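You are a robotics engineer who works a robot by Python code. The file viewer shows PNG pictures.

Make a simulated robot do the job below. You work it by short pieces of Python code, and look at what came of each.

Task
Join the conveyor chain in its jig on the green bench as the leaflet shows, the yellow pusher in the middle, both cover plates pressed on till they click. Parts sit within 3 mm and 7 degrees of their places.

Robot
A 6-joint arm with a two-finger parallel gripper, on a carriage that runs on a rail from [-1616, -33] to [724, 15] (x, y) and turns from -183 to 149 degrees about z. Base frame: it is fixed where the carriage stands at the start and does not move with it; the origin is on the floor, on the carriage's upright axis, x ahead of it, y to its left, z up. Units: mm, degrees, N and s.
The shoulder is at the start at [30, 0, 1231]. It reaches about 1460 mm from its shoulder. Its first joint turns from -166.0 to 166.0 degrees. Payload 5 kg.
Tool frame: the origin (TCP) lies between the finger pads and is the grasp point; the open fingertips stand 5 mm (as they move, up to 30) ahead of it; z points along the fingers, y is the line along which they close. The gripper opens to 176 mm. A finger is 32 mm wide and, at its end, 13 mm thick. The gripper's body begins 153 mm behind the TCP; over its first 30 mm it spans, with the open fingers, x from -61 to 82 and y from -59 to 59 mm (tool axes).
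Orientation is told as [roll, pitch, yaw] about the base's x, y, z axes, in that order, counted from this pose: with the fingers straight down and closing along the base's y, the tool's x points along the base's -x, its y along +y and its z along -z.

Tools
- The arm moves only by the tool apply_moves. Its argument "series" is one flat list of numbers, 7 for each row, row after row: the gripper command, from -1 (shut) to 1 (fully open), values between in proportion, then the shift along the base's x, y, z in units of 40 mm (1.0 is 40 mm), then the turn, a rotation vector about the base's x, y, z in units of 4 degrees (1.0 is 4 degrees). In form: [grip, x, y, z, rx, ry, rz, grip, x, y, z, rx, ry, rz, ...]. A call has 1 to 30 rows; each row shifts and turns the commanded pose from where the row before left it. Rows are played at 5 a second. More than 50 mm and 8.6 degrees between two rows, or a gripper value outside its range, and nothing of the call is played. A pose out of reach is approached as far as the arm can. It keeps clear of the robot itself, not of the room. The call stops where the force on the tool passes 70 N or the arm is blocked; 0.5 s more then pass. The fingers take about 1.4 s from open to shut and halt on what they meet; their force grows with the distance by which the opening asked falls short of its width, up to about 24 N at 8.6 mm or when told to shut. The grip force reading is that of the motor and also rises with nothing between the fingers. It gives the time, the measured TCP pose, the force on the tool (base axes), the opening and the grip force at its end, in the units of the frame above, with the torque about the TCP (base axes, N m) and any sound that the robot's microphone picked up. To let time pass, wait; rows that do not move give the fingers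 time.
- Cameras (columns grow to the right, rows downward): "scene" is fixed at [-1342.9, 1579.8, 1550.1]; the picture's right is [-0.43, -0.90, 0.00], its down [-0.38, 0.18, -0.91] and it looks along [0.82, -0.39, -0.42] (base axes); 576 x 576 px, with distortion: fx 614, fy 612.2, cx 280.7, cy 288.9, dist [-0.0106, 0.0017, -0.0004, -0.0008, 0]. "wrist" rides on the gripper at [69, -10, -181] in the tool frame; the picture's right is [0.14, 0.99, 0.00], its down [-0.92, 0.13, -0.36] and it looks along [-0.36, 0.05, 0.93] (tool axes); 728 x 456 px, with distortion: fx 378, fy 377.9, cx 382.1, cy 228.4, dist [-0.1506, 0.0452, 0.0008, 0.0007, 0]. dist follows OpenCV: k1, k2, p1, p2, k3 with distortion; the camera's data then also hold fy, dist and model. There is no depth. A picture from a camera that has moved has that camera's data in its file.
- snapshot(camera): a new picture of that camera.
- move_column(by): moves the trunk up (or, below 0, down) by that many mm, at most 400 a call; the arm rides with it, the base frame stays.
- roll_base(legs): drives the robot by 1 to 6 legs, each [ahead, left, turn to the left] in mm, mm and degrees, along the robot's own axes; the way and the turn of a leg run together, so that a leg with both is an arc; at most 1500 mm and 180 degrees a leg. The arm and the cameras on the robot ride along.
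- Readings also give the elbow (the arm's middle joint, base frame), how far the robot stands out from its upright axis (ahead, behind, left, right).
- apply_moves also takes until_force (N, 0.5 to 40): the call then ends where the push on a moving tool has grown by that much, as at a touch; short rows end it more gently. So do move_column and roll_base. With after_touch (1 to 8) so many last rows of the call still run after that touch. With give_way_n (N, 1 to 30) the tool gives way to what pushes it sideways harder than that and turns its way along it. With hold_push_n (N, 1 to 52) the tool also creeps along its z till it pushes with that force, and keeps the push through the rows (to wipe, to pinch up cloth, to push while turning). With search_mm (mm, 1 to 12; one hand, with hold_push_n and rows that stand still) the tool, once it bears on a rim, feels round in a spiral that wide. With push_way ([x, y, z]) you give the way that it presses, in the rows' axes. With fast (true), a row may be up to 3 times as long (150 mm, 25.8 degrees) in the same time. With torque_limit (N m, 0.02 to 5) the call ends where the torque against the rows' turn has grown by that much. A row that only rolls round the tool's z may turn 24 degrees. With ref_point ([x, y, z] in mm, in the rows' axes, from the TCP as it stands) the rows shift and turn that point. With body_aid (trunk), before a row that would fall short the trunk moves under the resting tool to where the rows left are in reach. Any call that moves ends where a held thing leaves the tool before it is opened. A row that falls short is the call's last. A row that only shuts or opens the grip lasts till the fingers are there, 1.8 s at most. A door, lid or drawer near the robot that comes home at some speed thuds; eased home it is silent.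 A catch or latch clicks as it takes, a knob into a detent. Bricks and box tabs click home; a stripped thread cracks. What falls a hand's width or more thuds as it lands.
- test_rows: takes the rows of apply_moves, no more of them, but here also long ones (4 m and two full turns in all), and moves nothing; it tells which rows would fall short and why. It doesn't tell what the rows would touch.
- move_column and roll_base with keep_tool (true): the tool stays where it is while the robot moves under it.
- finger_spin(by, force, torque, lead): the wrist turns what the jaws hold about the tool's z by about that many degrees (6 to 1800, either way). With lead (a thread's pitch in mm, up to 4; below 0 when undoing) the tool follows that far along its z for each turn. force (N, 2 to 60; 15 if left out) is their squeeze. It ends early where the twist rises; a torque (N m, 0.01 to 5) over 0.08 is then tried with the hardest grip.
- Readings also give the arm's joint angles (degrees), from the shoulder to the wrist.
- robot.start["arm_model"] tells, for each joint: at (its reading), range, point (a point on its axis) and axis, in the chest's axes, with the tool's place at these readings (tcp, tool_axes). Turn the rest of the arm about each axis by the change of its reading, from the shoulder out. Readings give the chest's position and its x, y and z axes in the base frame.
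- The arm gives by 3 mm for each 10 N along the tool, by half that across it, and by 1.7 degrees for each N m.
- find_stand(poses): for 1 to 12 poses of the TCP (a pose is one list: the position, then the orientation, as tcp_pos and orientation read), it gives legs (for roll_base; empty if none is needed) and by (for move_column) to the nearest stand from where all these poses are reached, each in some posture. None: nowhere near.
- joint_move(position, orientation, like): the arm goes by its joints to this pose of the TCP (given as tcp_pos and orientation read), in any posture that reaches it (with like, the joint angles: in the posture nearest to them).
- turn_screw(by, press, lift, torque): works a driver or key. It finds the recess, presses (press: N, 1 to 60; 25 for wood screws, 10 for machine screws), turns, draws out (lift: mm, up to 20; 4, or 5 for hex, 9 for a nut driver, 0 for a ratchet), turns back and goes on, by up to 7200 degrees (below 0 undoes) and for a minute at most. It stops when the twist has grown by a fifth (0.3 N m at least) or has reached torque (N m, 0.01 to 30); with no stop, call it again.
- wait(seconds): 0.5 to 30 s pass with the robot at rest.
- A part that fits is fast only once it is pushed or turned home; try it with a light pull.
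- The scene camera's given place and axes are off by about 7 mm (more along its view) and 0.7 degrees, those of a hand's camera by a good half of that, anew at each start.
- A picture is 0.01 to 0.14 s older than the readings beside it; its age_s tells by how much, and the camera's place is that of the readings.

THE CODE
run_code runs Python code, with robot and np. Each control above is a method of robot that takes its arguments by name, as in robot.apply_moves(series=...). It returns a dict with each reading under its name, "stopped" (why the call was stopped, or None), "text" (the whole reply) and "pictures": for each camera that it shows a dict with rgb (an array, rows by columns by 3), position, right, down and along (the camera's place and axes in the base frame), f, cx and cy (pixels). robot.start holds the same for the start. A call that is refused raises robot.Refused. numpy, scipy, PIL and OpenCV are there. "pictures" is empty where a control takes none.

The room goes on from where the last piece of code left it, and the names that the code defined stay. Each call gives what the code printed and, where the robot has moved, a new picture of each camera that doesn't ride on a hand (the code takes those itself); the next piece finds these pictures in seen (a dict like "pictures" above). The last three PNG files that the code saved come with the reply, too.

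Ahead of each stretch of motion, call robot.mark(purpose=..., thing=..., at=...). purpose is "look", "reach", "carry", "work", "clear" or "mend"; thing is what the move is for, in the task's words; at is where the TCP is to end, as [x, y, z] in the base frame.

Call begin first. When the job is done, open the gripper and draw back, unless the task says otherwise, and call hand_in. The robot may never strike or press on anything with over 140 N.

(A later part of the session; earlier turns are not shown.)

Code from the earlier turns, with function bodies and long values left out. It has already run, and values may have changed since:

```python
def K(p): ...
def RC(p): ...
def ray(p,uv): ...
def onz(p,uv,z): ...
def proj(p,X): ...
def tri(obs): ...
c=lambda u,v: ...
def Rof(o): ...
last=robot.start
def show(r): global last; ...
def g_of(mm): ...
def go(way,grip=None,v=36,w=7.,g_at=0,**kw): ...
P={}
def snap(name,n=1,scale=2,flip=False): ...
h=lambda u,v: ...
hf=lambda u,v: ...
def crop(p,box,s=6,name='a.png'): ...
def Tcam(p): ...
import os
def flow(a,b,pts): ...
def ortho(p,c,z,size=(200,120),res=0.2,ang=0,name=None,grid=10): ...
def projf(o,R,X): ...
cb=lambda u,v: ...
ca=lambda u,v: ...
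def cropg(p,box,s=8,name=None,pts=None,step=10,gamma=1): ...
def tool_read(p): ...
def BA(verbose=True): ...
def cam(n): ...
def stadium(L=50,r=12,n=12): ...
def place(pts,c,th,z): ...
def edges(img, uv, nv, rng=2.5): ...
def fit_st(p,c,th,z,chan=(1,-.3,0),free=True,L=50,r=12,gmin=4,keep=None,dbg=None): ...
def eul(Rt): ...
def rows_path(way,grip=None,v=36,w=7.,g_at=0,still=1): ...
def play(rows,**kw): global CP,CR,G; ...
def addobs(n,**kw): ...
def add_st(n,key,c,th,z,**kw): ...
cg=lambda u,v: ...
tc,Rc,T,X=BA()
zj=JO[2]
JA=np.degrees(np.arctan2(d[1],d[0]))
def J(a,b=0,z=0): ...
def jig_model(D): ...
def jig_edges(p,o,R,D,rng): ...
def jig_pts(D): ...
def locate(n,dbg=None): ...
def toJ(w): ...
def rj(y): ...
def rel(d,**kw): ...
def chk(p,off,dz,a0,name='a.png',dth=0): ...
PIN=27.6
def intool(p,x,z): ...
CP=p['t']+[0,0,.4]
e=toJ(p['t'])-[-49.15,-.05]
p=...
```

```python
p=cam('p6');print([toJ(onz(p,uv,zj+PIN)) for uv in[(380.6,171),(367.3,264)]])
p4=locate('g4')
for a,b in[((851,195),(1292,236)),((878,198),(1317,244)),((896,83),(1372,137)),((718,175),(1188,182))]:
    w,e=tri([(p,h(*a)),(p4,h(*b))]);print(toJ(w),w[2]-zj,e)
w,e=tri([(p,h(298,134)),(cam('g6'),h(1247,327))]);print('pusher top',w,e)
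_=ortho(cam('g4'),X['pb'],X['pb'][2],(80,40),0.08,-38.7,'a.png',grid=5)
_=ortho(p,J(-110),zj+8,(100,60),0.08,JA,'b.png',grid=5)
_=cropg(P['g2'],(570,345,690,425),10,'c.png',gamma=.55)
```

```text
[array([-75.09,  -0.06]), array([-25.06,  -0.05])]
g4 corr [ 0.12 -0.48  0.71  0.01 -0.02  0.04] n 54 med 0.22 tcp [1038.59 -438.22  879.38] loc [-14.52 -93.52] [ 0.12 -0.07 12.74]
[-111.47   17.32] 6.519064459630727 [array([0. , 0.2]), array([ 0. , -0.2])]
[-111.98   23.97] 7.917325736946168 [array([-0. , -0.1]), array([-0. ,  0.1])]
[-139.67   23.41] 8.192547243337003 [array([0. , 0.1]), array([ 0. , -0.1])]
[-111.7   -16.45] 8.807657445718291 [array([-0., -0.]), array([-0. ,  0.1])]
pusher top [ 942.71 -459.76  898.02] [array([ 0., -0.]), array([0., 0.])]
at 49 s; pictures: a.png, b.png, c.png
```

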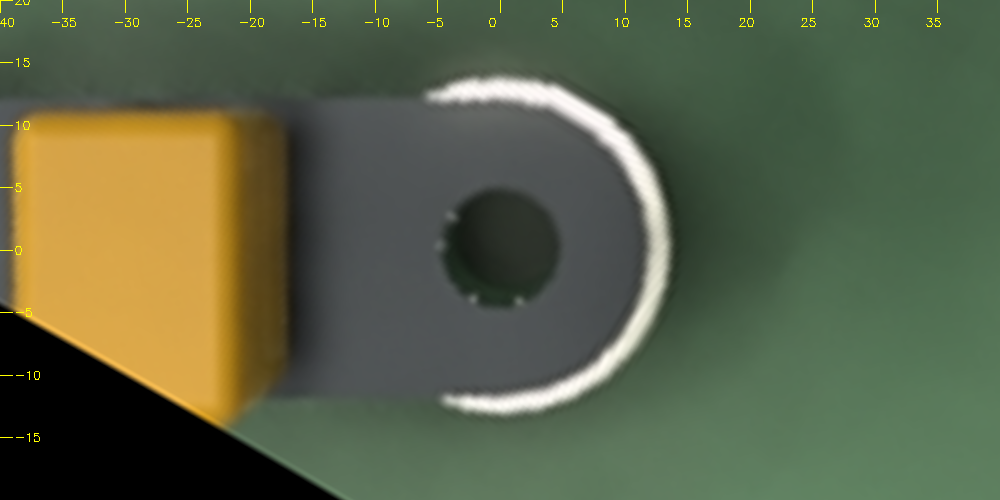

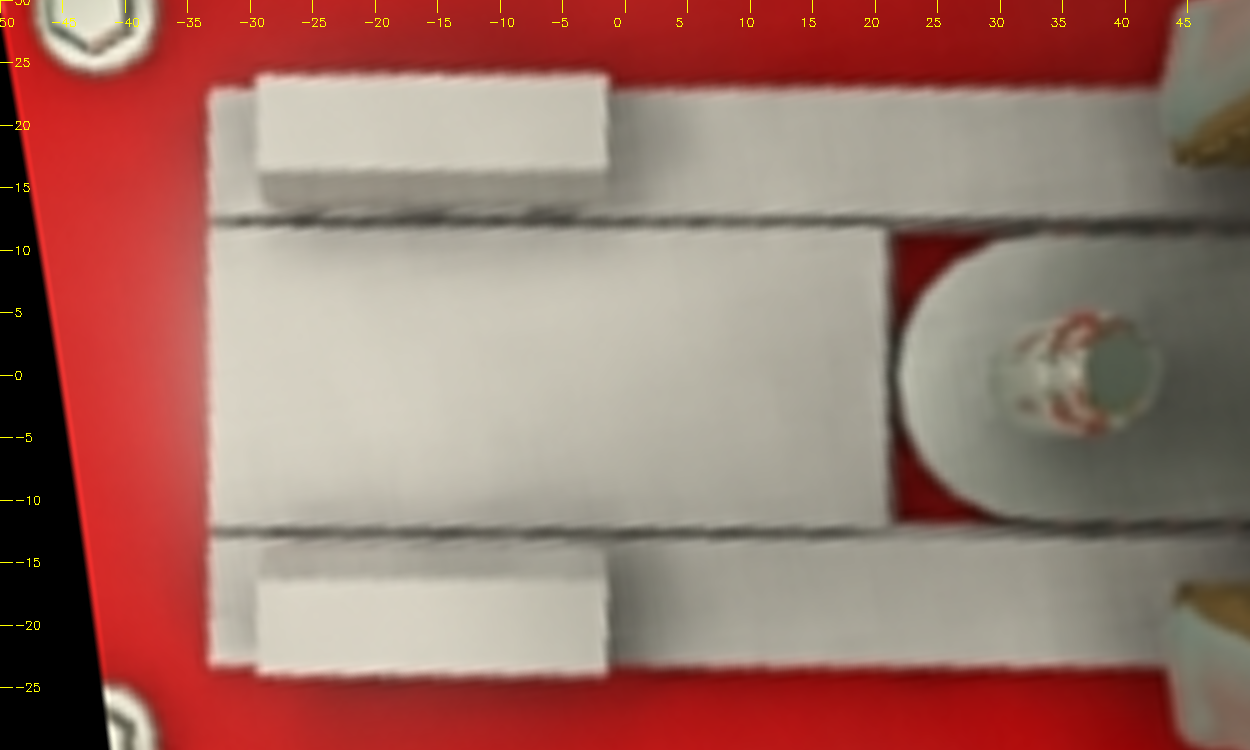

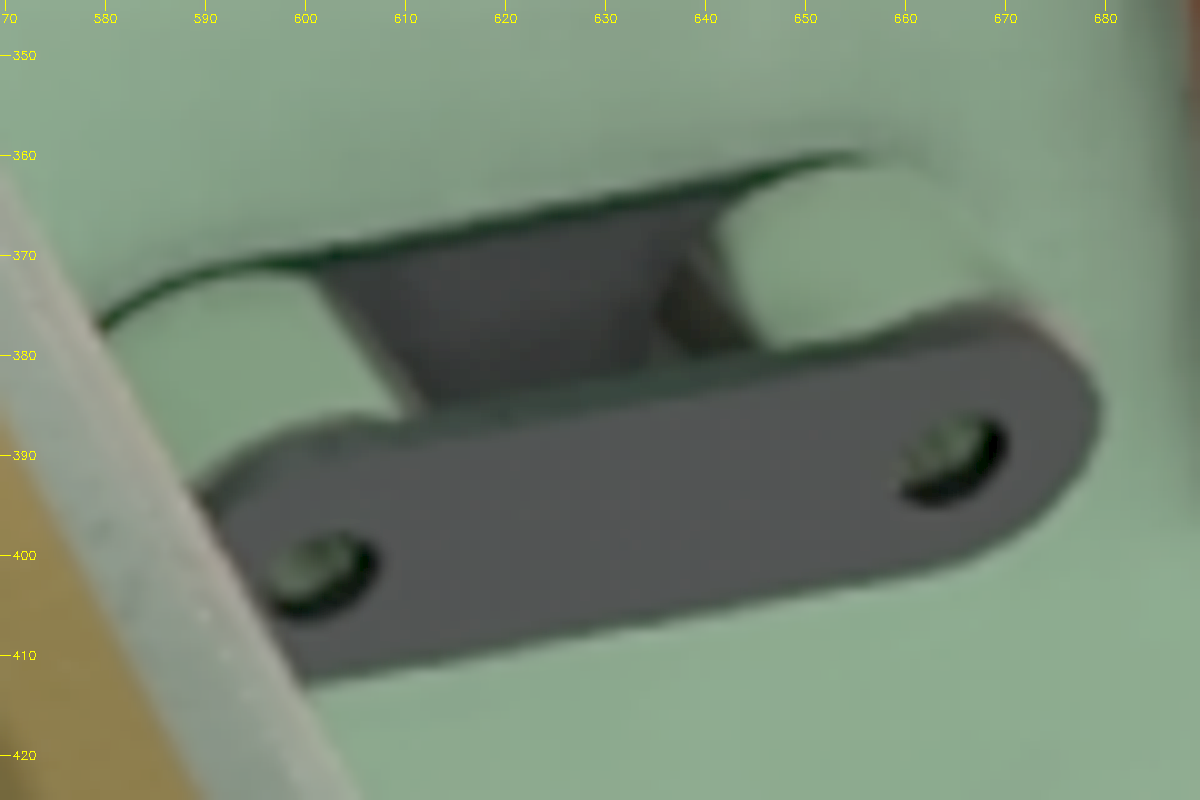

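```python
CP=cam('p6')['t'].copy();zr=X['r1a'][2]
def cth(a,b): d=X[b]-X[a];return (X[a]+X[b])/2,np.degrees(np.arctan2(d[1],d[0]))
c2,t2=cth('r2b','r2a');print(c2,t2)
robot.mark(purpose='reach',thing='first roller link',at=[float(c2[0]),float(c2[1]),890])
go([(CP+[0,0,38],None),((1030,-370,945),(0,0,12)),((c2[0]-10,c2[1]+5,930),(0,0,t2-5)),((c2[0],c2[1],910),(0,0,t2))],g_of(40),w=8,still=2)
snap('g8',8);p=locate('g8');print(CP)
def fit_r(p,c,th,z,**kw): return fit_st(p,c,th,z,chan=(0,-1,.7),**kw)
print(fit_r(p,c2,t2,zr,dbg='a.png'))
```

```text
[1166.37 -439.74  873.1 ] 74.27532056943545
{'stopped': None, 'clock': 52.2, 'tcp_pos': [1165.8, -439.5, 910.6], 'orientation': [0.1, -0.1, 74.2], 'ft_force': [-0.5, -0.8, 0.3], 'moment': [0.0, 0.0, 0.0], 'opening': 40.4, 'finger_force': 0.0}
   ['joint angles: [40.3, 44.1, 0.0, 114.8, 0.2, 21.2, -114.9]', "joints allow a turn about the tool's z of: [280.0, -60.0]"]
g8 corr [-0.19  0.31 -0.2   0.04 -0.03  0.12] n 63 med 0.29 tcp [1165.45 -439.08  910.44] loc [112.29 -97.27] [ 0.04 -0.18 74.34]
[1166.37 -439.74  910.  ]
(array([1166.59, -439.46,   74.5 ,   49.47,   11.98]), 0.09, 39)
at 52 s; pictures: scene, g8.png, a.png
```

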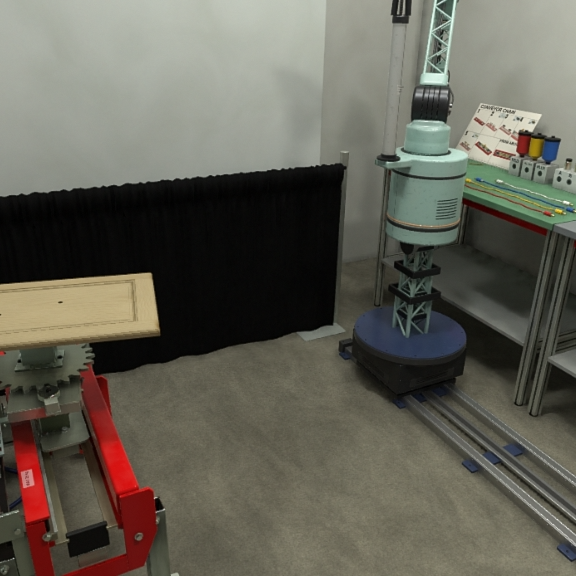

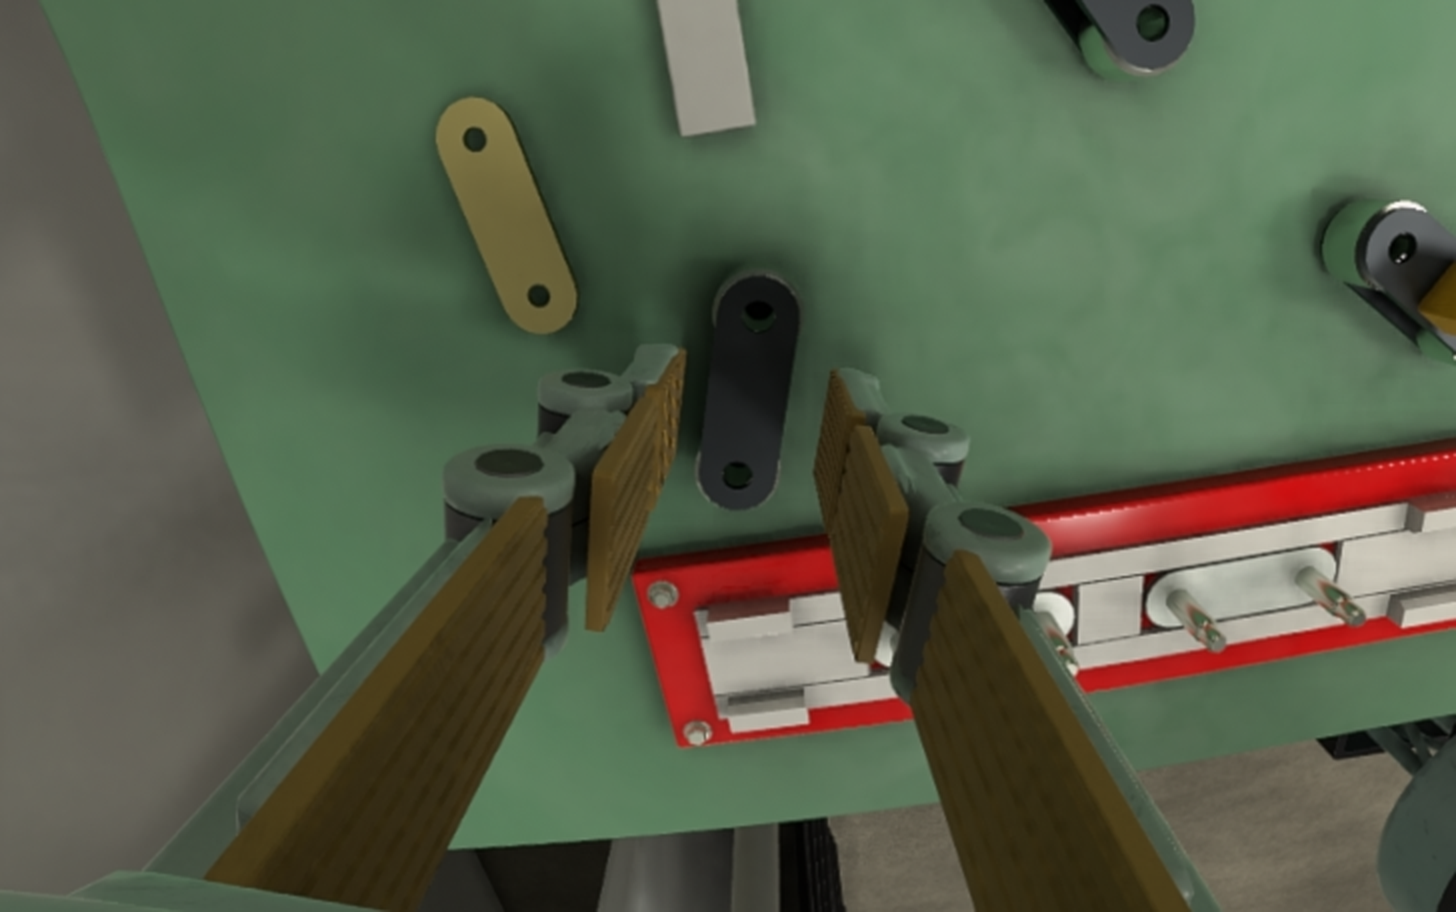

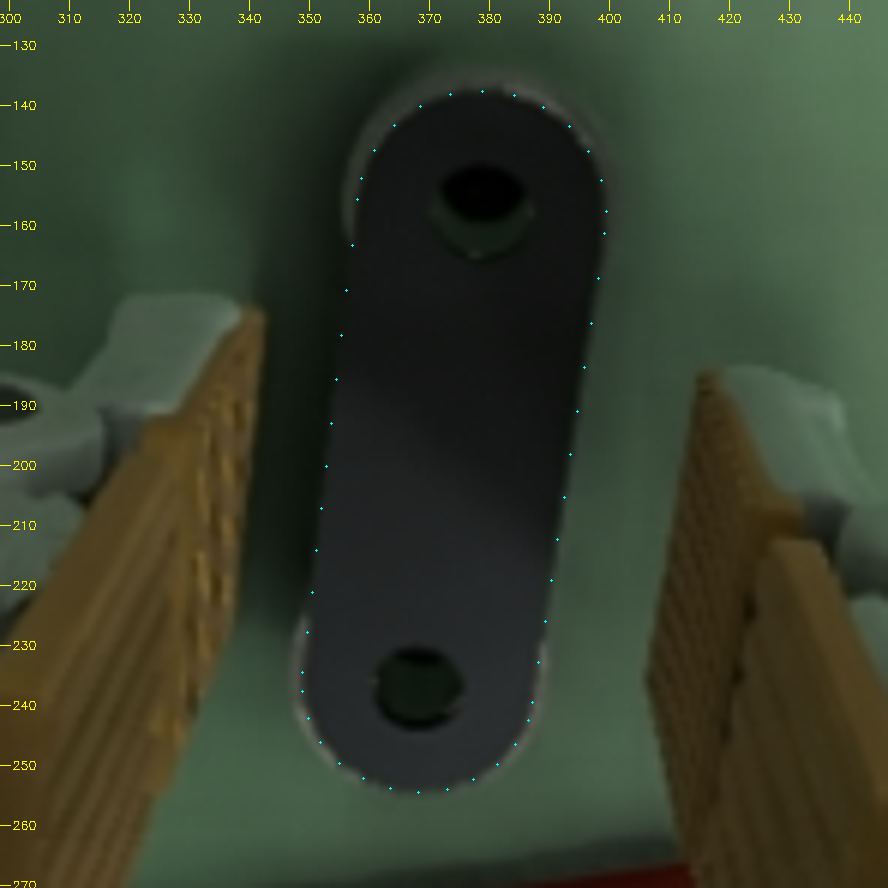

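```python
go([((1166.9,-439.7,889.8),None)],v=12,still=1)
play([[g_of(14),0,0,0,0,0,0]]*3)
snap('g9',8);p=locate('g9');os.remove('g9.png')
x,e,m=fit_r(p,p['t'],t2,zr,dbg='a.png');print(x,e,m);off,dth=intool(p,x,zr);print(off,dth)
if 22<last['opening']<26 and np.abs(off[:2]).max()<2.5:
    robot.mark(purpose='carry',thing='first roller link',at=[float(v) for v in J(100,0,905.5)])
    tgt=J(100.3+off[0],-.4-off[1],zj+PIN+20.3+off[2]+4)
    go([(CP+[0,3,30],None),((1158,-395,945),(0,0,35)),(tgt+[0,-4,5],(0,0,JA+2)),(tgt,(0,0,JA-dth))],v=25,still=3)
    snap('q1',8);p=locate('q1');print(CP)
    x,e,m=fit_r(p,p['t'],JA,p['t'][2]-off[2],dbg='a.png');print(toJ(x),x,e,m,intool(p,x,p['t'][2]-off[2]))
```

```text
{'stopped': None, 'clock': 53.5, 'tcp_pos': [1166.7, -441.3, 889.9], 'orientation': [0.0, -0.1, 74.1], 'ft_force': [0.3, -0.4, -0.3], 'moment': [0.04, 0.0, -0.03], 'opening': 40.4, 'finger_force': 0.0}
   ['joint angles: [40.3, 46.0, 0.0, 114.5, 0.3, 19.5, -115.0]', "joints allow a turn about the tool's z of: [280.0, -60.0]"]
{'stopped': None, 'clock': 54.6, 'tcp_pos': [1166.4, -441.2, 890.0], 'orientation': [0.0, -0.1, 74.1], 'ft_force': [0.4, -0.3, 0.2], 'moment': [-0.08, -0.04, 0.01], 'opening': 24.0, 'finger_force': 20.7}
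   ['mean force: [-0.08, -0.05, 0.12]', 'joint angles: [40.3, 46.0, 0.0, 114.6, 0.3, 19.5, -115.1]', "joints allow a turn about the tool's z of: [280.0, -60.0]"]
g9 corr [ 0.04 -0.01 -0.24  0.01 -0.02  0.07] n 51 med 0.32 tcp [1166.81 -440.87  888.79] loc [113.61 -99.09] [-0.1  -0.22 74.27]
[1167.08 -439.59   74.51   49.79   11.9 ] 0.11 46
[-1.24  0.11 15.73] 0.23279029476127278
{'stopped': None, 'clock': 58.0, 'tcp_pos': [1149.4, -342.8, 933.1], 'orientation': [0.0, -0.1, 1.3], 'ft_force': [-0.2, -0.7, -0.4], 'moment': [0.02, -0.01, 0.03], 'opening': 24.0, 'finger_force': 20.3}
   ['joint angles: [34.5, 39.4, 0.0, 124.1, -0.1, 16.5, -36.0]', "joints allow a turn about the tool's z of: [210.0, -130.0]"]
q1 corr [-0.2  -1.05 -0.02 -0.06  0.02 -0.03] n 51 med 0.2 tcp [1149.09 -343.77  933.08] loc [98.1  -1.62] [-0.09 -0.03  1.44]
[1150.03 -342.64  935.82]
[98.14 -1.42] [1149.12 -343.57    1.25   52.     11.93] 0.19 46 (array([-0.03,  0.22, 15.73]), np.float64(-0.18882554547647268))
at 58 s; pictures: scene, q1.png, a.png
```

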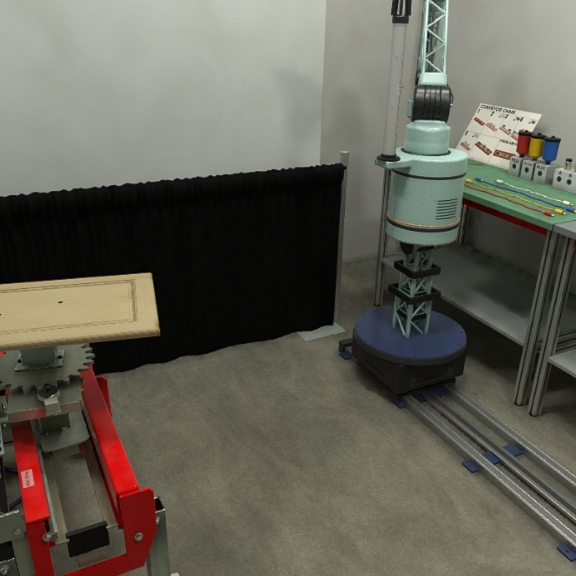

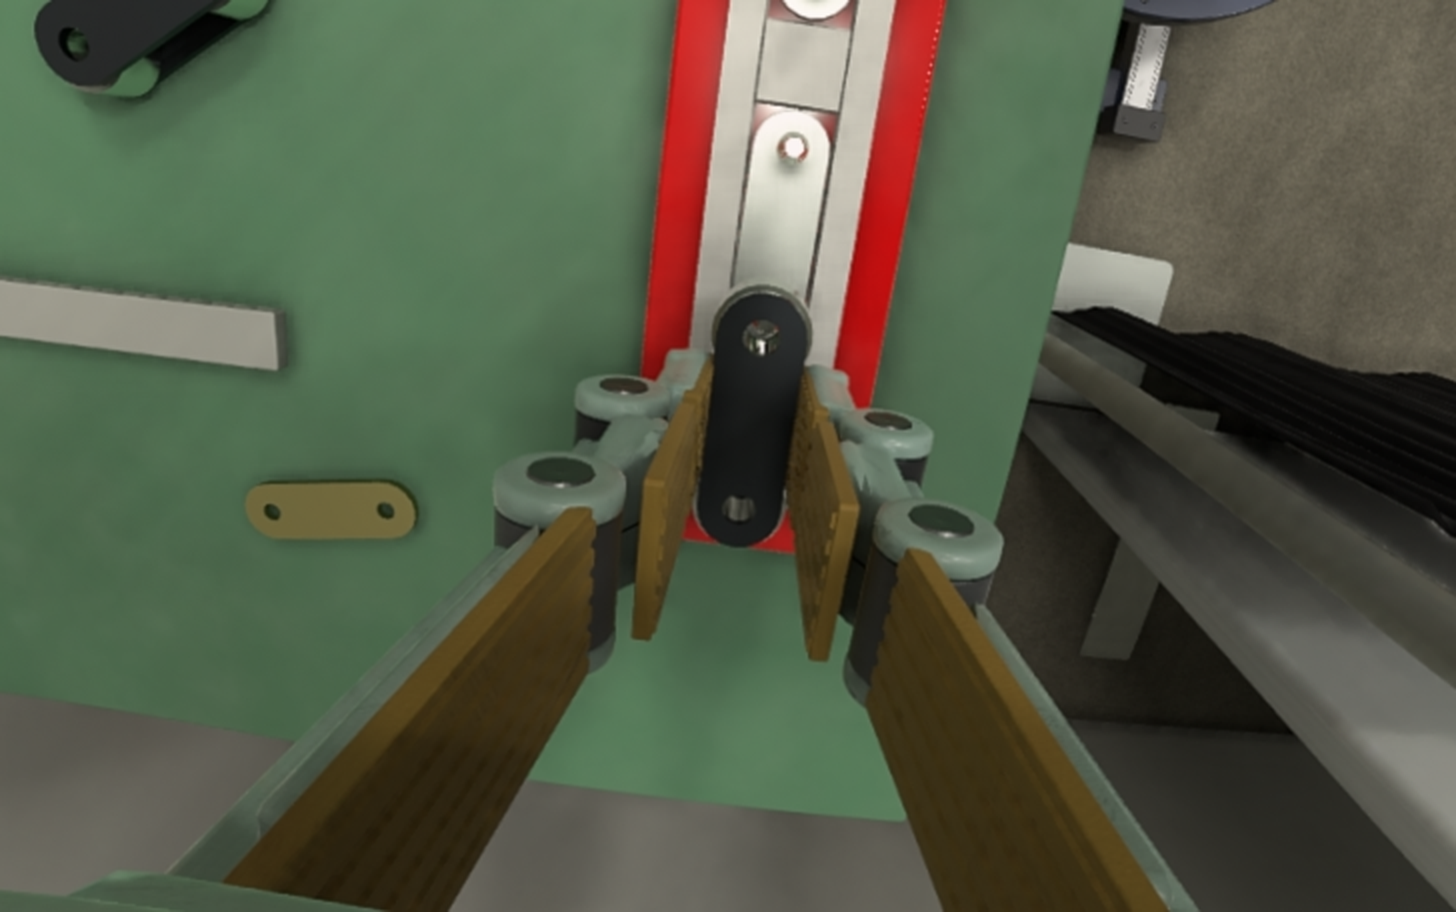

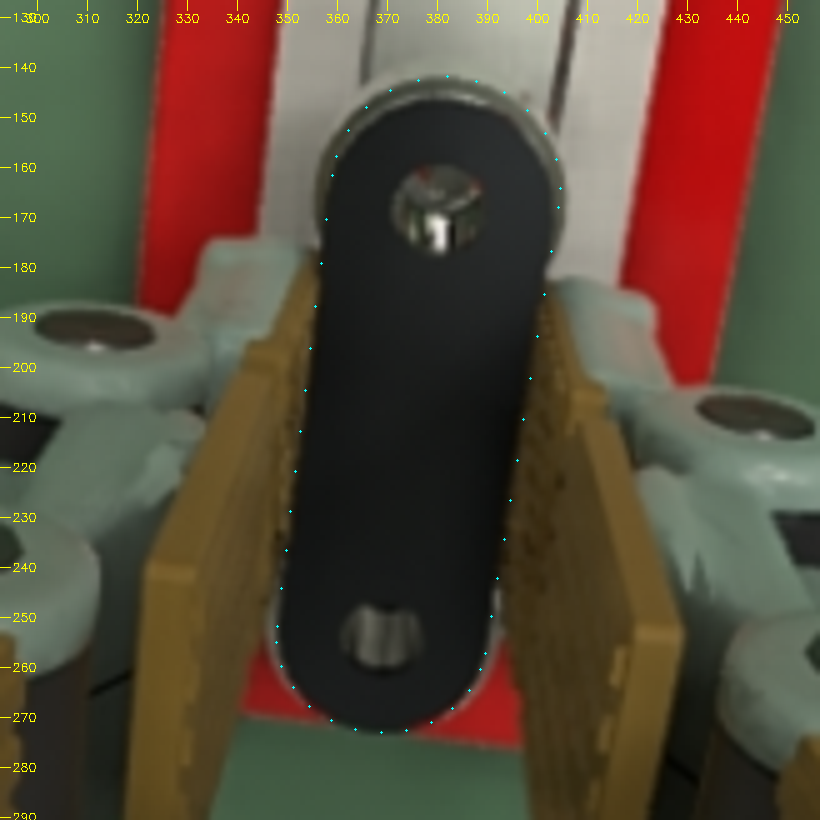

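```python
zt=p['t'][2]-off[2]
print('holes',[toJ(onz(p,uv,zt)) for uv in[(380.3,168.3),(369,253.7)]],'pin',toJ(onz(p,(396.3,73.4),zj+PIN)))
def circ(c,r,z,n=16): a=np.linspace(0,2*np.pi,n,endpoint=False);return np.c_[c[0]+r*np.cos(a),c[1]+r*np.sin(a),np.full(n,z)]
PINS=[(-75.1,-.05),(-25.05,-.05),(25.25,-.1),(75.35,-.55)]
def pinpts(p): return np.vstack([proj(p,circ(J(*q),2.8,zj+PIN)) for q in PINS])
_=cropg(p,(345,45,425,195),7,'a.png',pinpts(p),gamma=.8)
```

```text
holes [array([74.07, -1.84]), array([123.63,  -1.37])] pin [25.39 -0.13]
at 58 s; pictures: a.png
```

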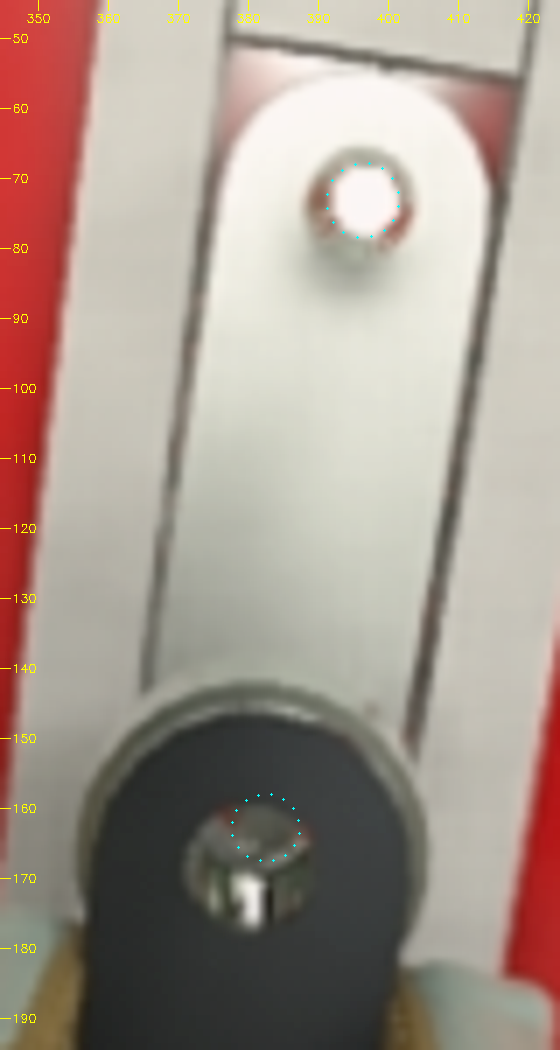

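```python
HT=p['Rt'].T@(onz(p,(380.3,168.3),zt)-p['t'])
go([(CP+[1.1,1.0,-.5],None),(CP+[1.1,1.0,-5.5],None)],v=2,still=1,until_force=4)
snap('q2',8);p=locate('q2');os.remove('q2.png');print(CP,'hole',toJ(p['t']+p['Rt']@HT))
_=cropg(p,(335,45,425,285),5,'a.png',pinpts(p),gamma=.8)
```

```text
{'stopped': None, 'clock': 59.6, 'tcp_pos': [1149.8, -341.9, 928.9], 'orientation': [0.0, -0.1, 1.3], 'ft_force': [-0.1, 0.5, -1.0], 'moment': [0.03, 0.03, 0.02], 'opening': 24.0, 'finger_force': 20.5}
   ['joint angles: [34.3, 39.8, 0.0, 124.2, -0.1, 16.0, -35.8]', "joints allow a turn about the tool's z of: [210.0, -130.0]"]
q2 corr [ 0.11  0.08 -0.37  0.01 -0.01  0.01] n 48 med 0.16 tcp [1150.1  -342.11  928.18] loc [99.15  0.01] [-0.06 -0.01  1.38]
[1151.13 -341.64  930.32] hole [75.11 -0.18]
at 60 s; pictures: scene, a.png
```

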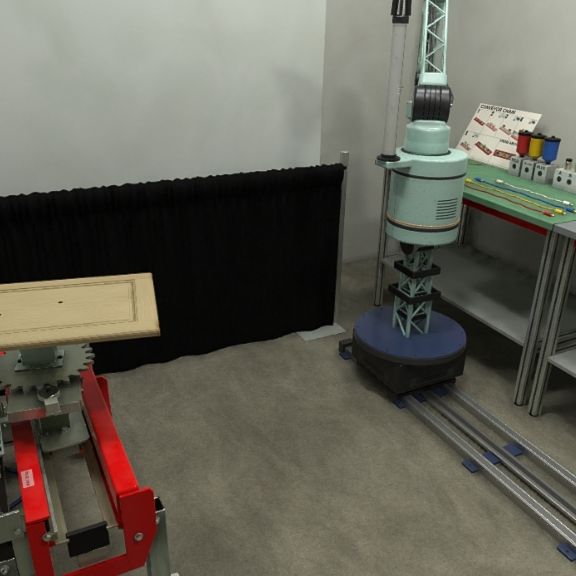

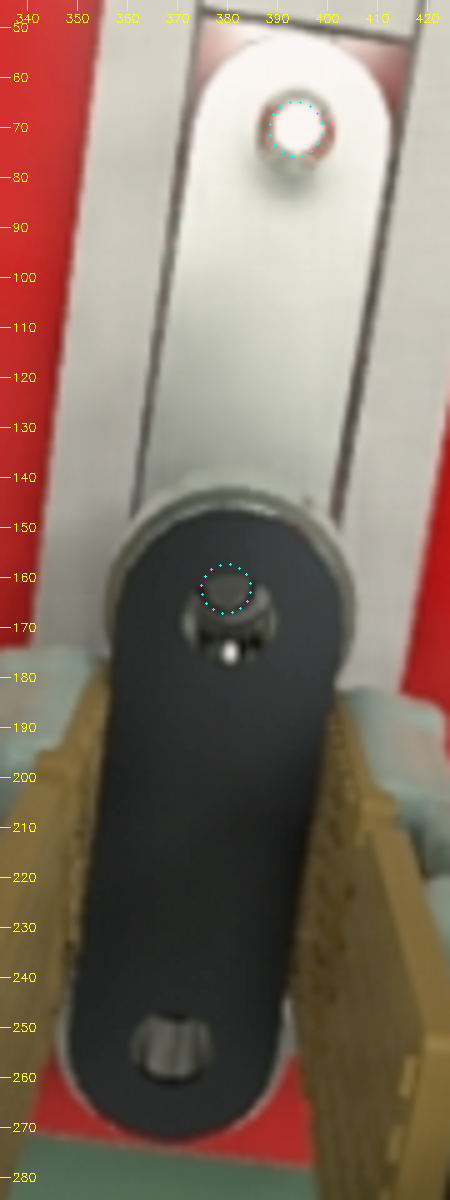

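```python
go([(CP+[.1,-.2,-6],None),(CP+[.1,-.2,-29],None)],v=2,still=0,until_force=4)
snap('q3',8);p=locate('q3');os.remove('q3.png');print(CP,'hole',toJ(p['t']+p['Rt']@HT))
_=cropg(p,(320,45,440,295),5,'a.png',pinpts(p),gamma=.8)
```

```text
{'stopped': "stopped in row 17: the force on the tool changed by as much as was asked; the commanded pose now lies on the row's line, as far along as the tool got", 'clock': 63.5, 'tcp_pos': [1150.5, -341.1, 905.3], 'orientation': [0.0, -0.1, 1.3], 'ft_force': [0.0, -0.3, -0.1], 'moment': [0.03, -0.01, 0.01], 'opening': 23.7, 'finger_force': 21.1}
   ['joint angles: [34.3, 42.0, 0.0, 124.3, -0.2, 13.7, -35.6]', "joints allow a turn about the tool's z of: [210.0, -140.0]", "stopped in row 17: the force on the tool changed by as much as was asked; the commanded pose now lies on the row's line, as far along as the tool got"]
q3 corr [-0.21 -0.05 -1.59 -0.01  0.02  0.05] n 49 med 0.21 tcp [1150.54 -341.48  903.87] loc [99.61  0.64] [-0.12  0.02  1.4 ]
[1150.5 -341.1  905.3] hole [75.56  0.42]
at 63 s; pictures: scene, a.png
```

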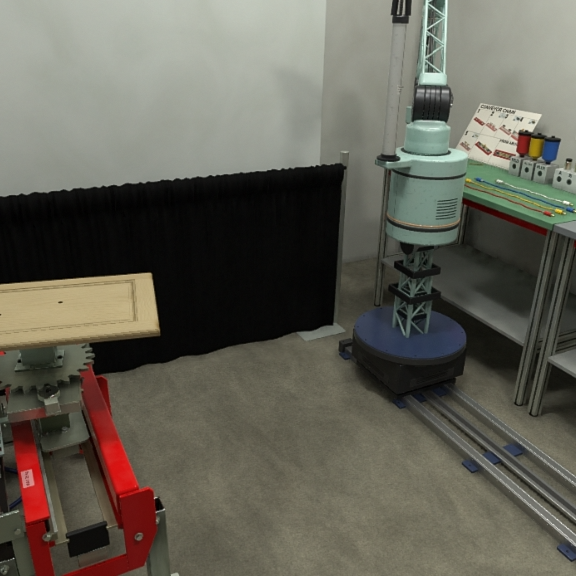

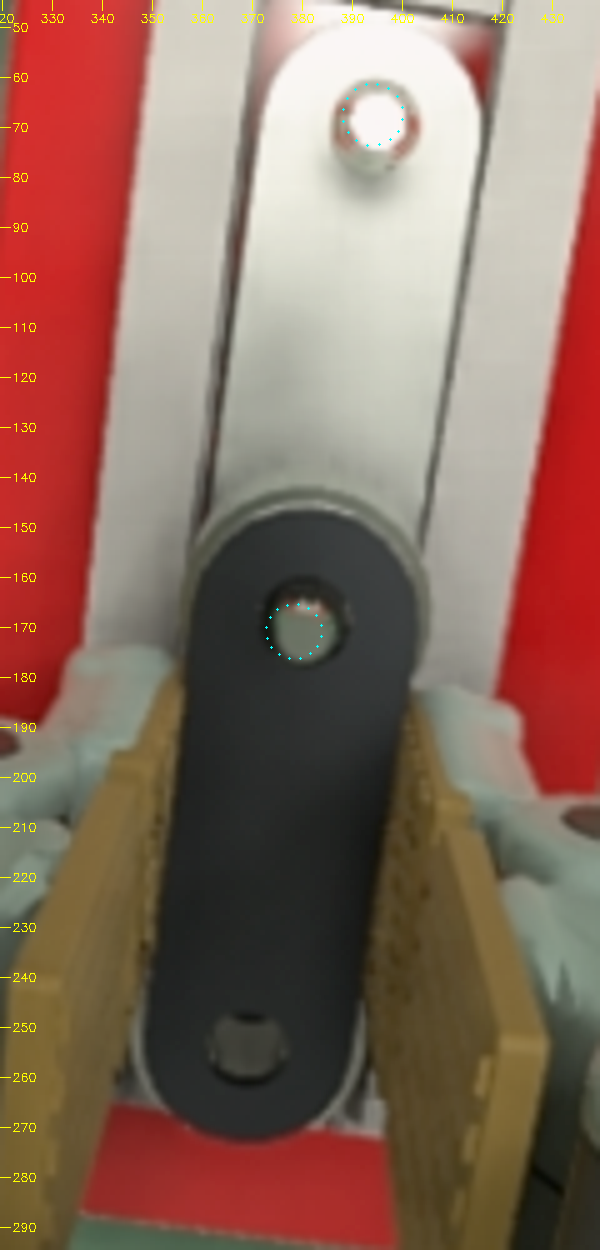

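```python
CP=p['t'].copy()
robot.mark(purpose='clear',thing='first roller link',at=[1150.5,-341.5,935])
play([[g_of(40),0,0,0,0,0,0]])
c1,t1=cth('r1a','r1b');print(c1,t1)
robot.mark(purpose='reach',thing='second roller link',at=[float(c1[0]),float(c1[1]),890])
go([(CP+[0,0,30],None),((1138,-372,942),(0,0,-5)),((c1[0]+6,c1[1]+14,928),(0,0,t1+3)),((c1[0],c1[1],910),(0,0,t1))],g_of(40),still=2)
snap('g10',8);p=cam('g10');print(CP,p['t'],eul(p['Rt']))
def fit_r(p,c,th,z,**kw):
    q=dict(p);q['rgb']=60*np.log(p['rgb'].astype(float)+6);return fit_st(q,c,th,z,chan=(0,-1,0),**kw)
xr,e,m=fit_r(p,c1,t1,zr,dbg='a.png');print(xr,e,m)
```

```text
{'stopped': None, 'clock': 64.0, 'tcp_pos': [1150.5, -341.1, 905.3], 'orientation': [0.0, -0.1, 1.3], 'ft_force': [0.2, 0.1, 0.0], 'moment': [0.03, 0.04, 0.04], 'opening': 40.1, 'finger_force': 0.1}
   ['mean force: [0.22, -0.04, -0.22]', 'joint angles: [34.3, 42.0, 0.0, 124.3, -0.2, 13.7, -35.6]', "joints allow a turn about the tool's z of: [210.0, -140.0]"]
[1058.16 -551.59  873.1 ] -55.08381477077474
{'stopped': None, 'clock': 66.7, 'tcp_pos': [1059.9, -551.8, 910.8], 'orientation': [0.1, -0.1, -55.1], 'ft_force': [-1.1, -0.6, 0.1], 'moment': [0.07, 0.01, 0.02], 'opening': 40.1, 'finger_force': 0.1}
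   ['joint angles: [52.9, 44.4, 0.0, 113.6, -0.1, 21.8, 2.1]', "joints allow a turn about the tool's z of: [170.0, -170.0]"]
[1058.16 -551.59  910.  ] [1059.8  -552.47  909.92] [ -0.02  -0.03 -55.  ]
Traceback (most recent call last):
  File "code43", line 11, in <module>
    xr,e,m=fit_r(p,c1,t1,zr,dbg='a.png');print(xr,e,m)
           ~~~~~^^^^^^^^^^^^^^^^^^^^^^^^
  File "code43", line 10, in fit_r
    q=dict(p);q['rgb']=60*np.log(p['rgb'].astype(float)+6);return fit_st(q,c,th,z,chan=(0,-1,0),**kw)
                                                                  ~~~~~~^^^^^^^^^^^^^^^^^^^^^^^^^^^^^
  File "code16", line 35, in fit_st
    m=uv.mean(0).astype(int);w=int(np.abs(uv-m).max()+15);cropg(p,(m[0]-w,m[1]-w,m[0]+w,m[1]+w),max(2,450//w),dbg,mod(x))
                                                          ~~~~~^^^^^^^^^^^^^^^^^^^^^^^^^^^^^^^^^^^^^^^^^^^^^^^^^^^^^^^^^^
  File "code14", line 3, in cropg
    im=np.array(Image.fromarray(p['rgb']).crop(box).resize(((box[2]-box[0])*s,(box[3]-box[1])*s),Image.BICUBIC))
                ~~~~~~~~~~~~~~~^^^^^^^^^^
TypeError: Cannot handle this data type: (1, 1, 3), <f8
at 67 s; pictures: scene, g10.png
```

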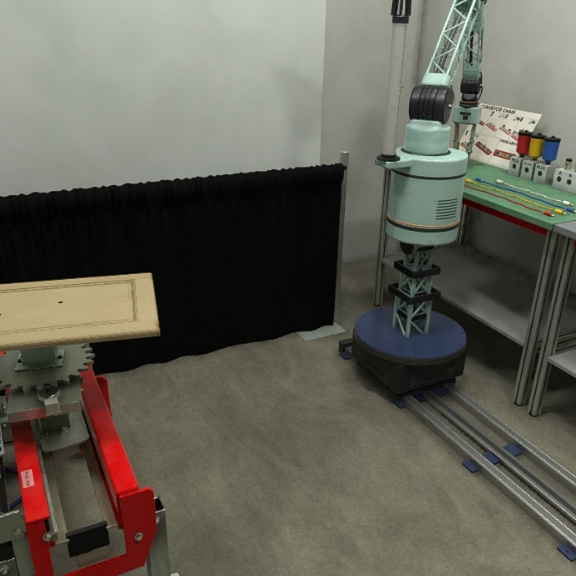

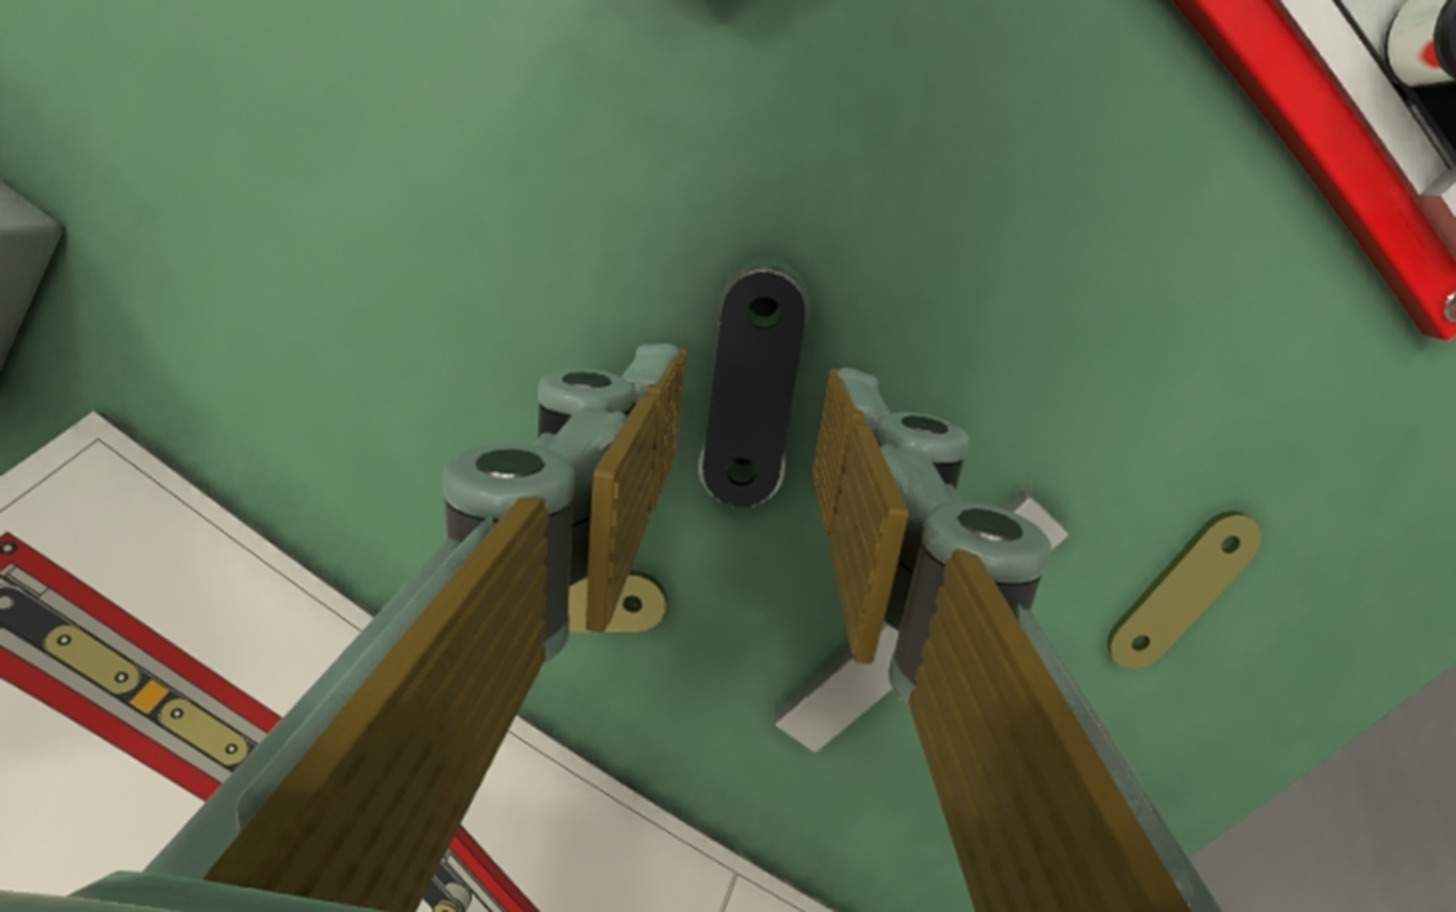

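```python
def fit_r(p,c,th,z,**kw):
    q=dict(p);q['rgb']=np.clip(65*np.log((p['rgb'].astype(float)+6)/6),0,255).astype(np.uint8);return fit_st(q,c,th,z,chan=(0,-1,0),**kw)
xr,e,m=fit_r(p,c1,t1,zr);print(xr,e,m)
assert np.linalg.norm(xr[:2]-c1[:2])<2
go([((*(CP[:2]+(xr[:2]-p['t'][:2])*.7),889.5),None)],v=12,still=1)
play([[g_of(14),0,0,0,0,0,0]]*3)
snap('g11',8);p=cam('g11');os.remove('g11.png')
x,e,m=fit_r(p,p['t'],t1,zr,dbg='b.png');print(x,e,m);off,dth=intool(p,x,zr);print(off,dth)
if 22<last['opening']<26 and np.abs(off[:2]).max()<2.5:
    robot.mark(purpose='carry',thing='second roller link',at=[float(v) for v in J(-100,0,905)])
    tgt=J(-100.1+off[0],-off[1],946)
    go([(CP+[0,3,28],None),((1056,-500,942),(0,0,-42)),(tgt+[100,2,0],(0,0,JA-dth))],v=28,still=0)
    a=np.array(last['robot x, y, heading'])
    if not last['stopped']:
        show(robot.roll_base(legs=[[-100,-2,0]]));b=np.array(last['robot x, y, heading']);print(a,b)
        snap('q4',8);p=locate('q4');print(CP)
        x,e,m=fit_r(p,p['t'],JA,p['t'][2]-off[2],dbg='a.png');print(toJ(x),x,e,m,intool(p,x,p['t'][2]-off[2]))
```

```text
[1058.73 -551.06  -55.19   48.97   11.89] 0.11 48
{'stopped': None, 'clock': 67.7, 'tcp_pos': [1058.8, -552.2, 890.2], 'orientation': [-0.1, -0.1, -55.0], 'ft_force': [1.0, -0.1, -0.9], 'moment': [-0.02, 0.02, -0.04], 'opening': 40.1, 'finger_force': 0.1}
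   ['joint angles: [52.9, 46.1, 0.0, 113.7, -0.4, 20.1, 2.3]', "joints allow a turn about the tool's z of: [170.0, -170.0]"]
{'stopped': None, 'clock': 68.9, 'tcp_pos': [1058.7, -552.1, 890.4], 'orientation': [-0.1, -0.2, -55.0], 'ft_force': [-0.5, -0.9, 0.4], 'moment': [0.0, -0.02, -0.02], 'opening': 24.2, 'finger_force': 21.4}
   ['mean force: [0.06, -0.23, 0.16]', 'joint angles: [52.9, 46.1, 0.0, 113.8, -0.3, 20.0, 2.2]', "joints allow a turn about the tool's z of: [170.0, -170.0]"]
[1059.1  -551.4   -54.61   49.83   11.69] 0.19 48
[ 0.69  0.09 17.  ] 0.32132069669318497
{'stopped': None, 'clock': 71.9, 'tcp_pos': [1053.4, -343.4, 946.6], 'orientation': [0.1, 0.2, 1.0], 'ft_force': [-0.1, 0.5, -2.2], 'moment': [-0.05, 0.01, -0.01], 'opening': 24.2, 'finger_force': 21.4}
   ['joint angles: [40.3, 35.7, 0.0, 133.4, -0.1, 11.1, -41.4]', "joints allow a turn about the tool's z of: [210.0, -130.0]"]
{'stopped': None, 'clock': 73.2, 'tcp_pos': [951.1, -346.3, 945.4], 'orientation': [0.2, 0.2, 0.9], 'ft_force': [-0.2, -0.1, -1.4], 'moment': [-0.01, 0.05, 0.0], 'opening': 24.2, 'finger_force': 21.3}
   ['joint angles: [40.4, 35.8, 0.0, 133.4, 0.0, 11.1, -41.5]']
[609.8  13.4  -0.2] [503.   11.8  -0.2]
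q4 corr [ 0.62 -0.49 -0.67 -0.04 -0.05  0.04] n 81 med 0.1 tcp [ 951.18 -347.73  944.52] loc [-99.85  -1.06] [0.08 0.08 0.97]
[1051.59 -344.75  946.  ]
[-100.74   -0.91] [ 950.28 -347.6     1.25   49.47   11.74] 0.12 48 (array([ 0.87,  0.12, 17.  ]), np.float64(0.28515428652335906))
at 73 s; pictures: scene, b.png, q4.png, a.png
```

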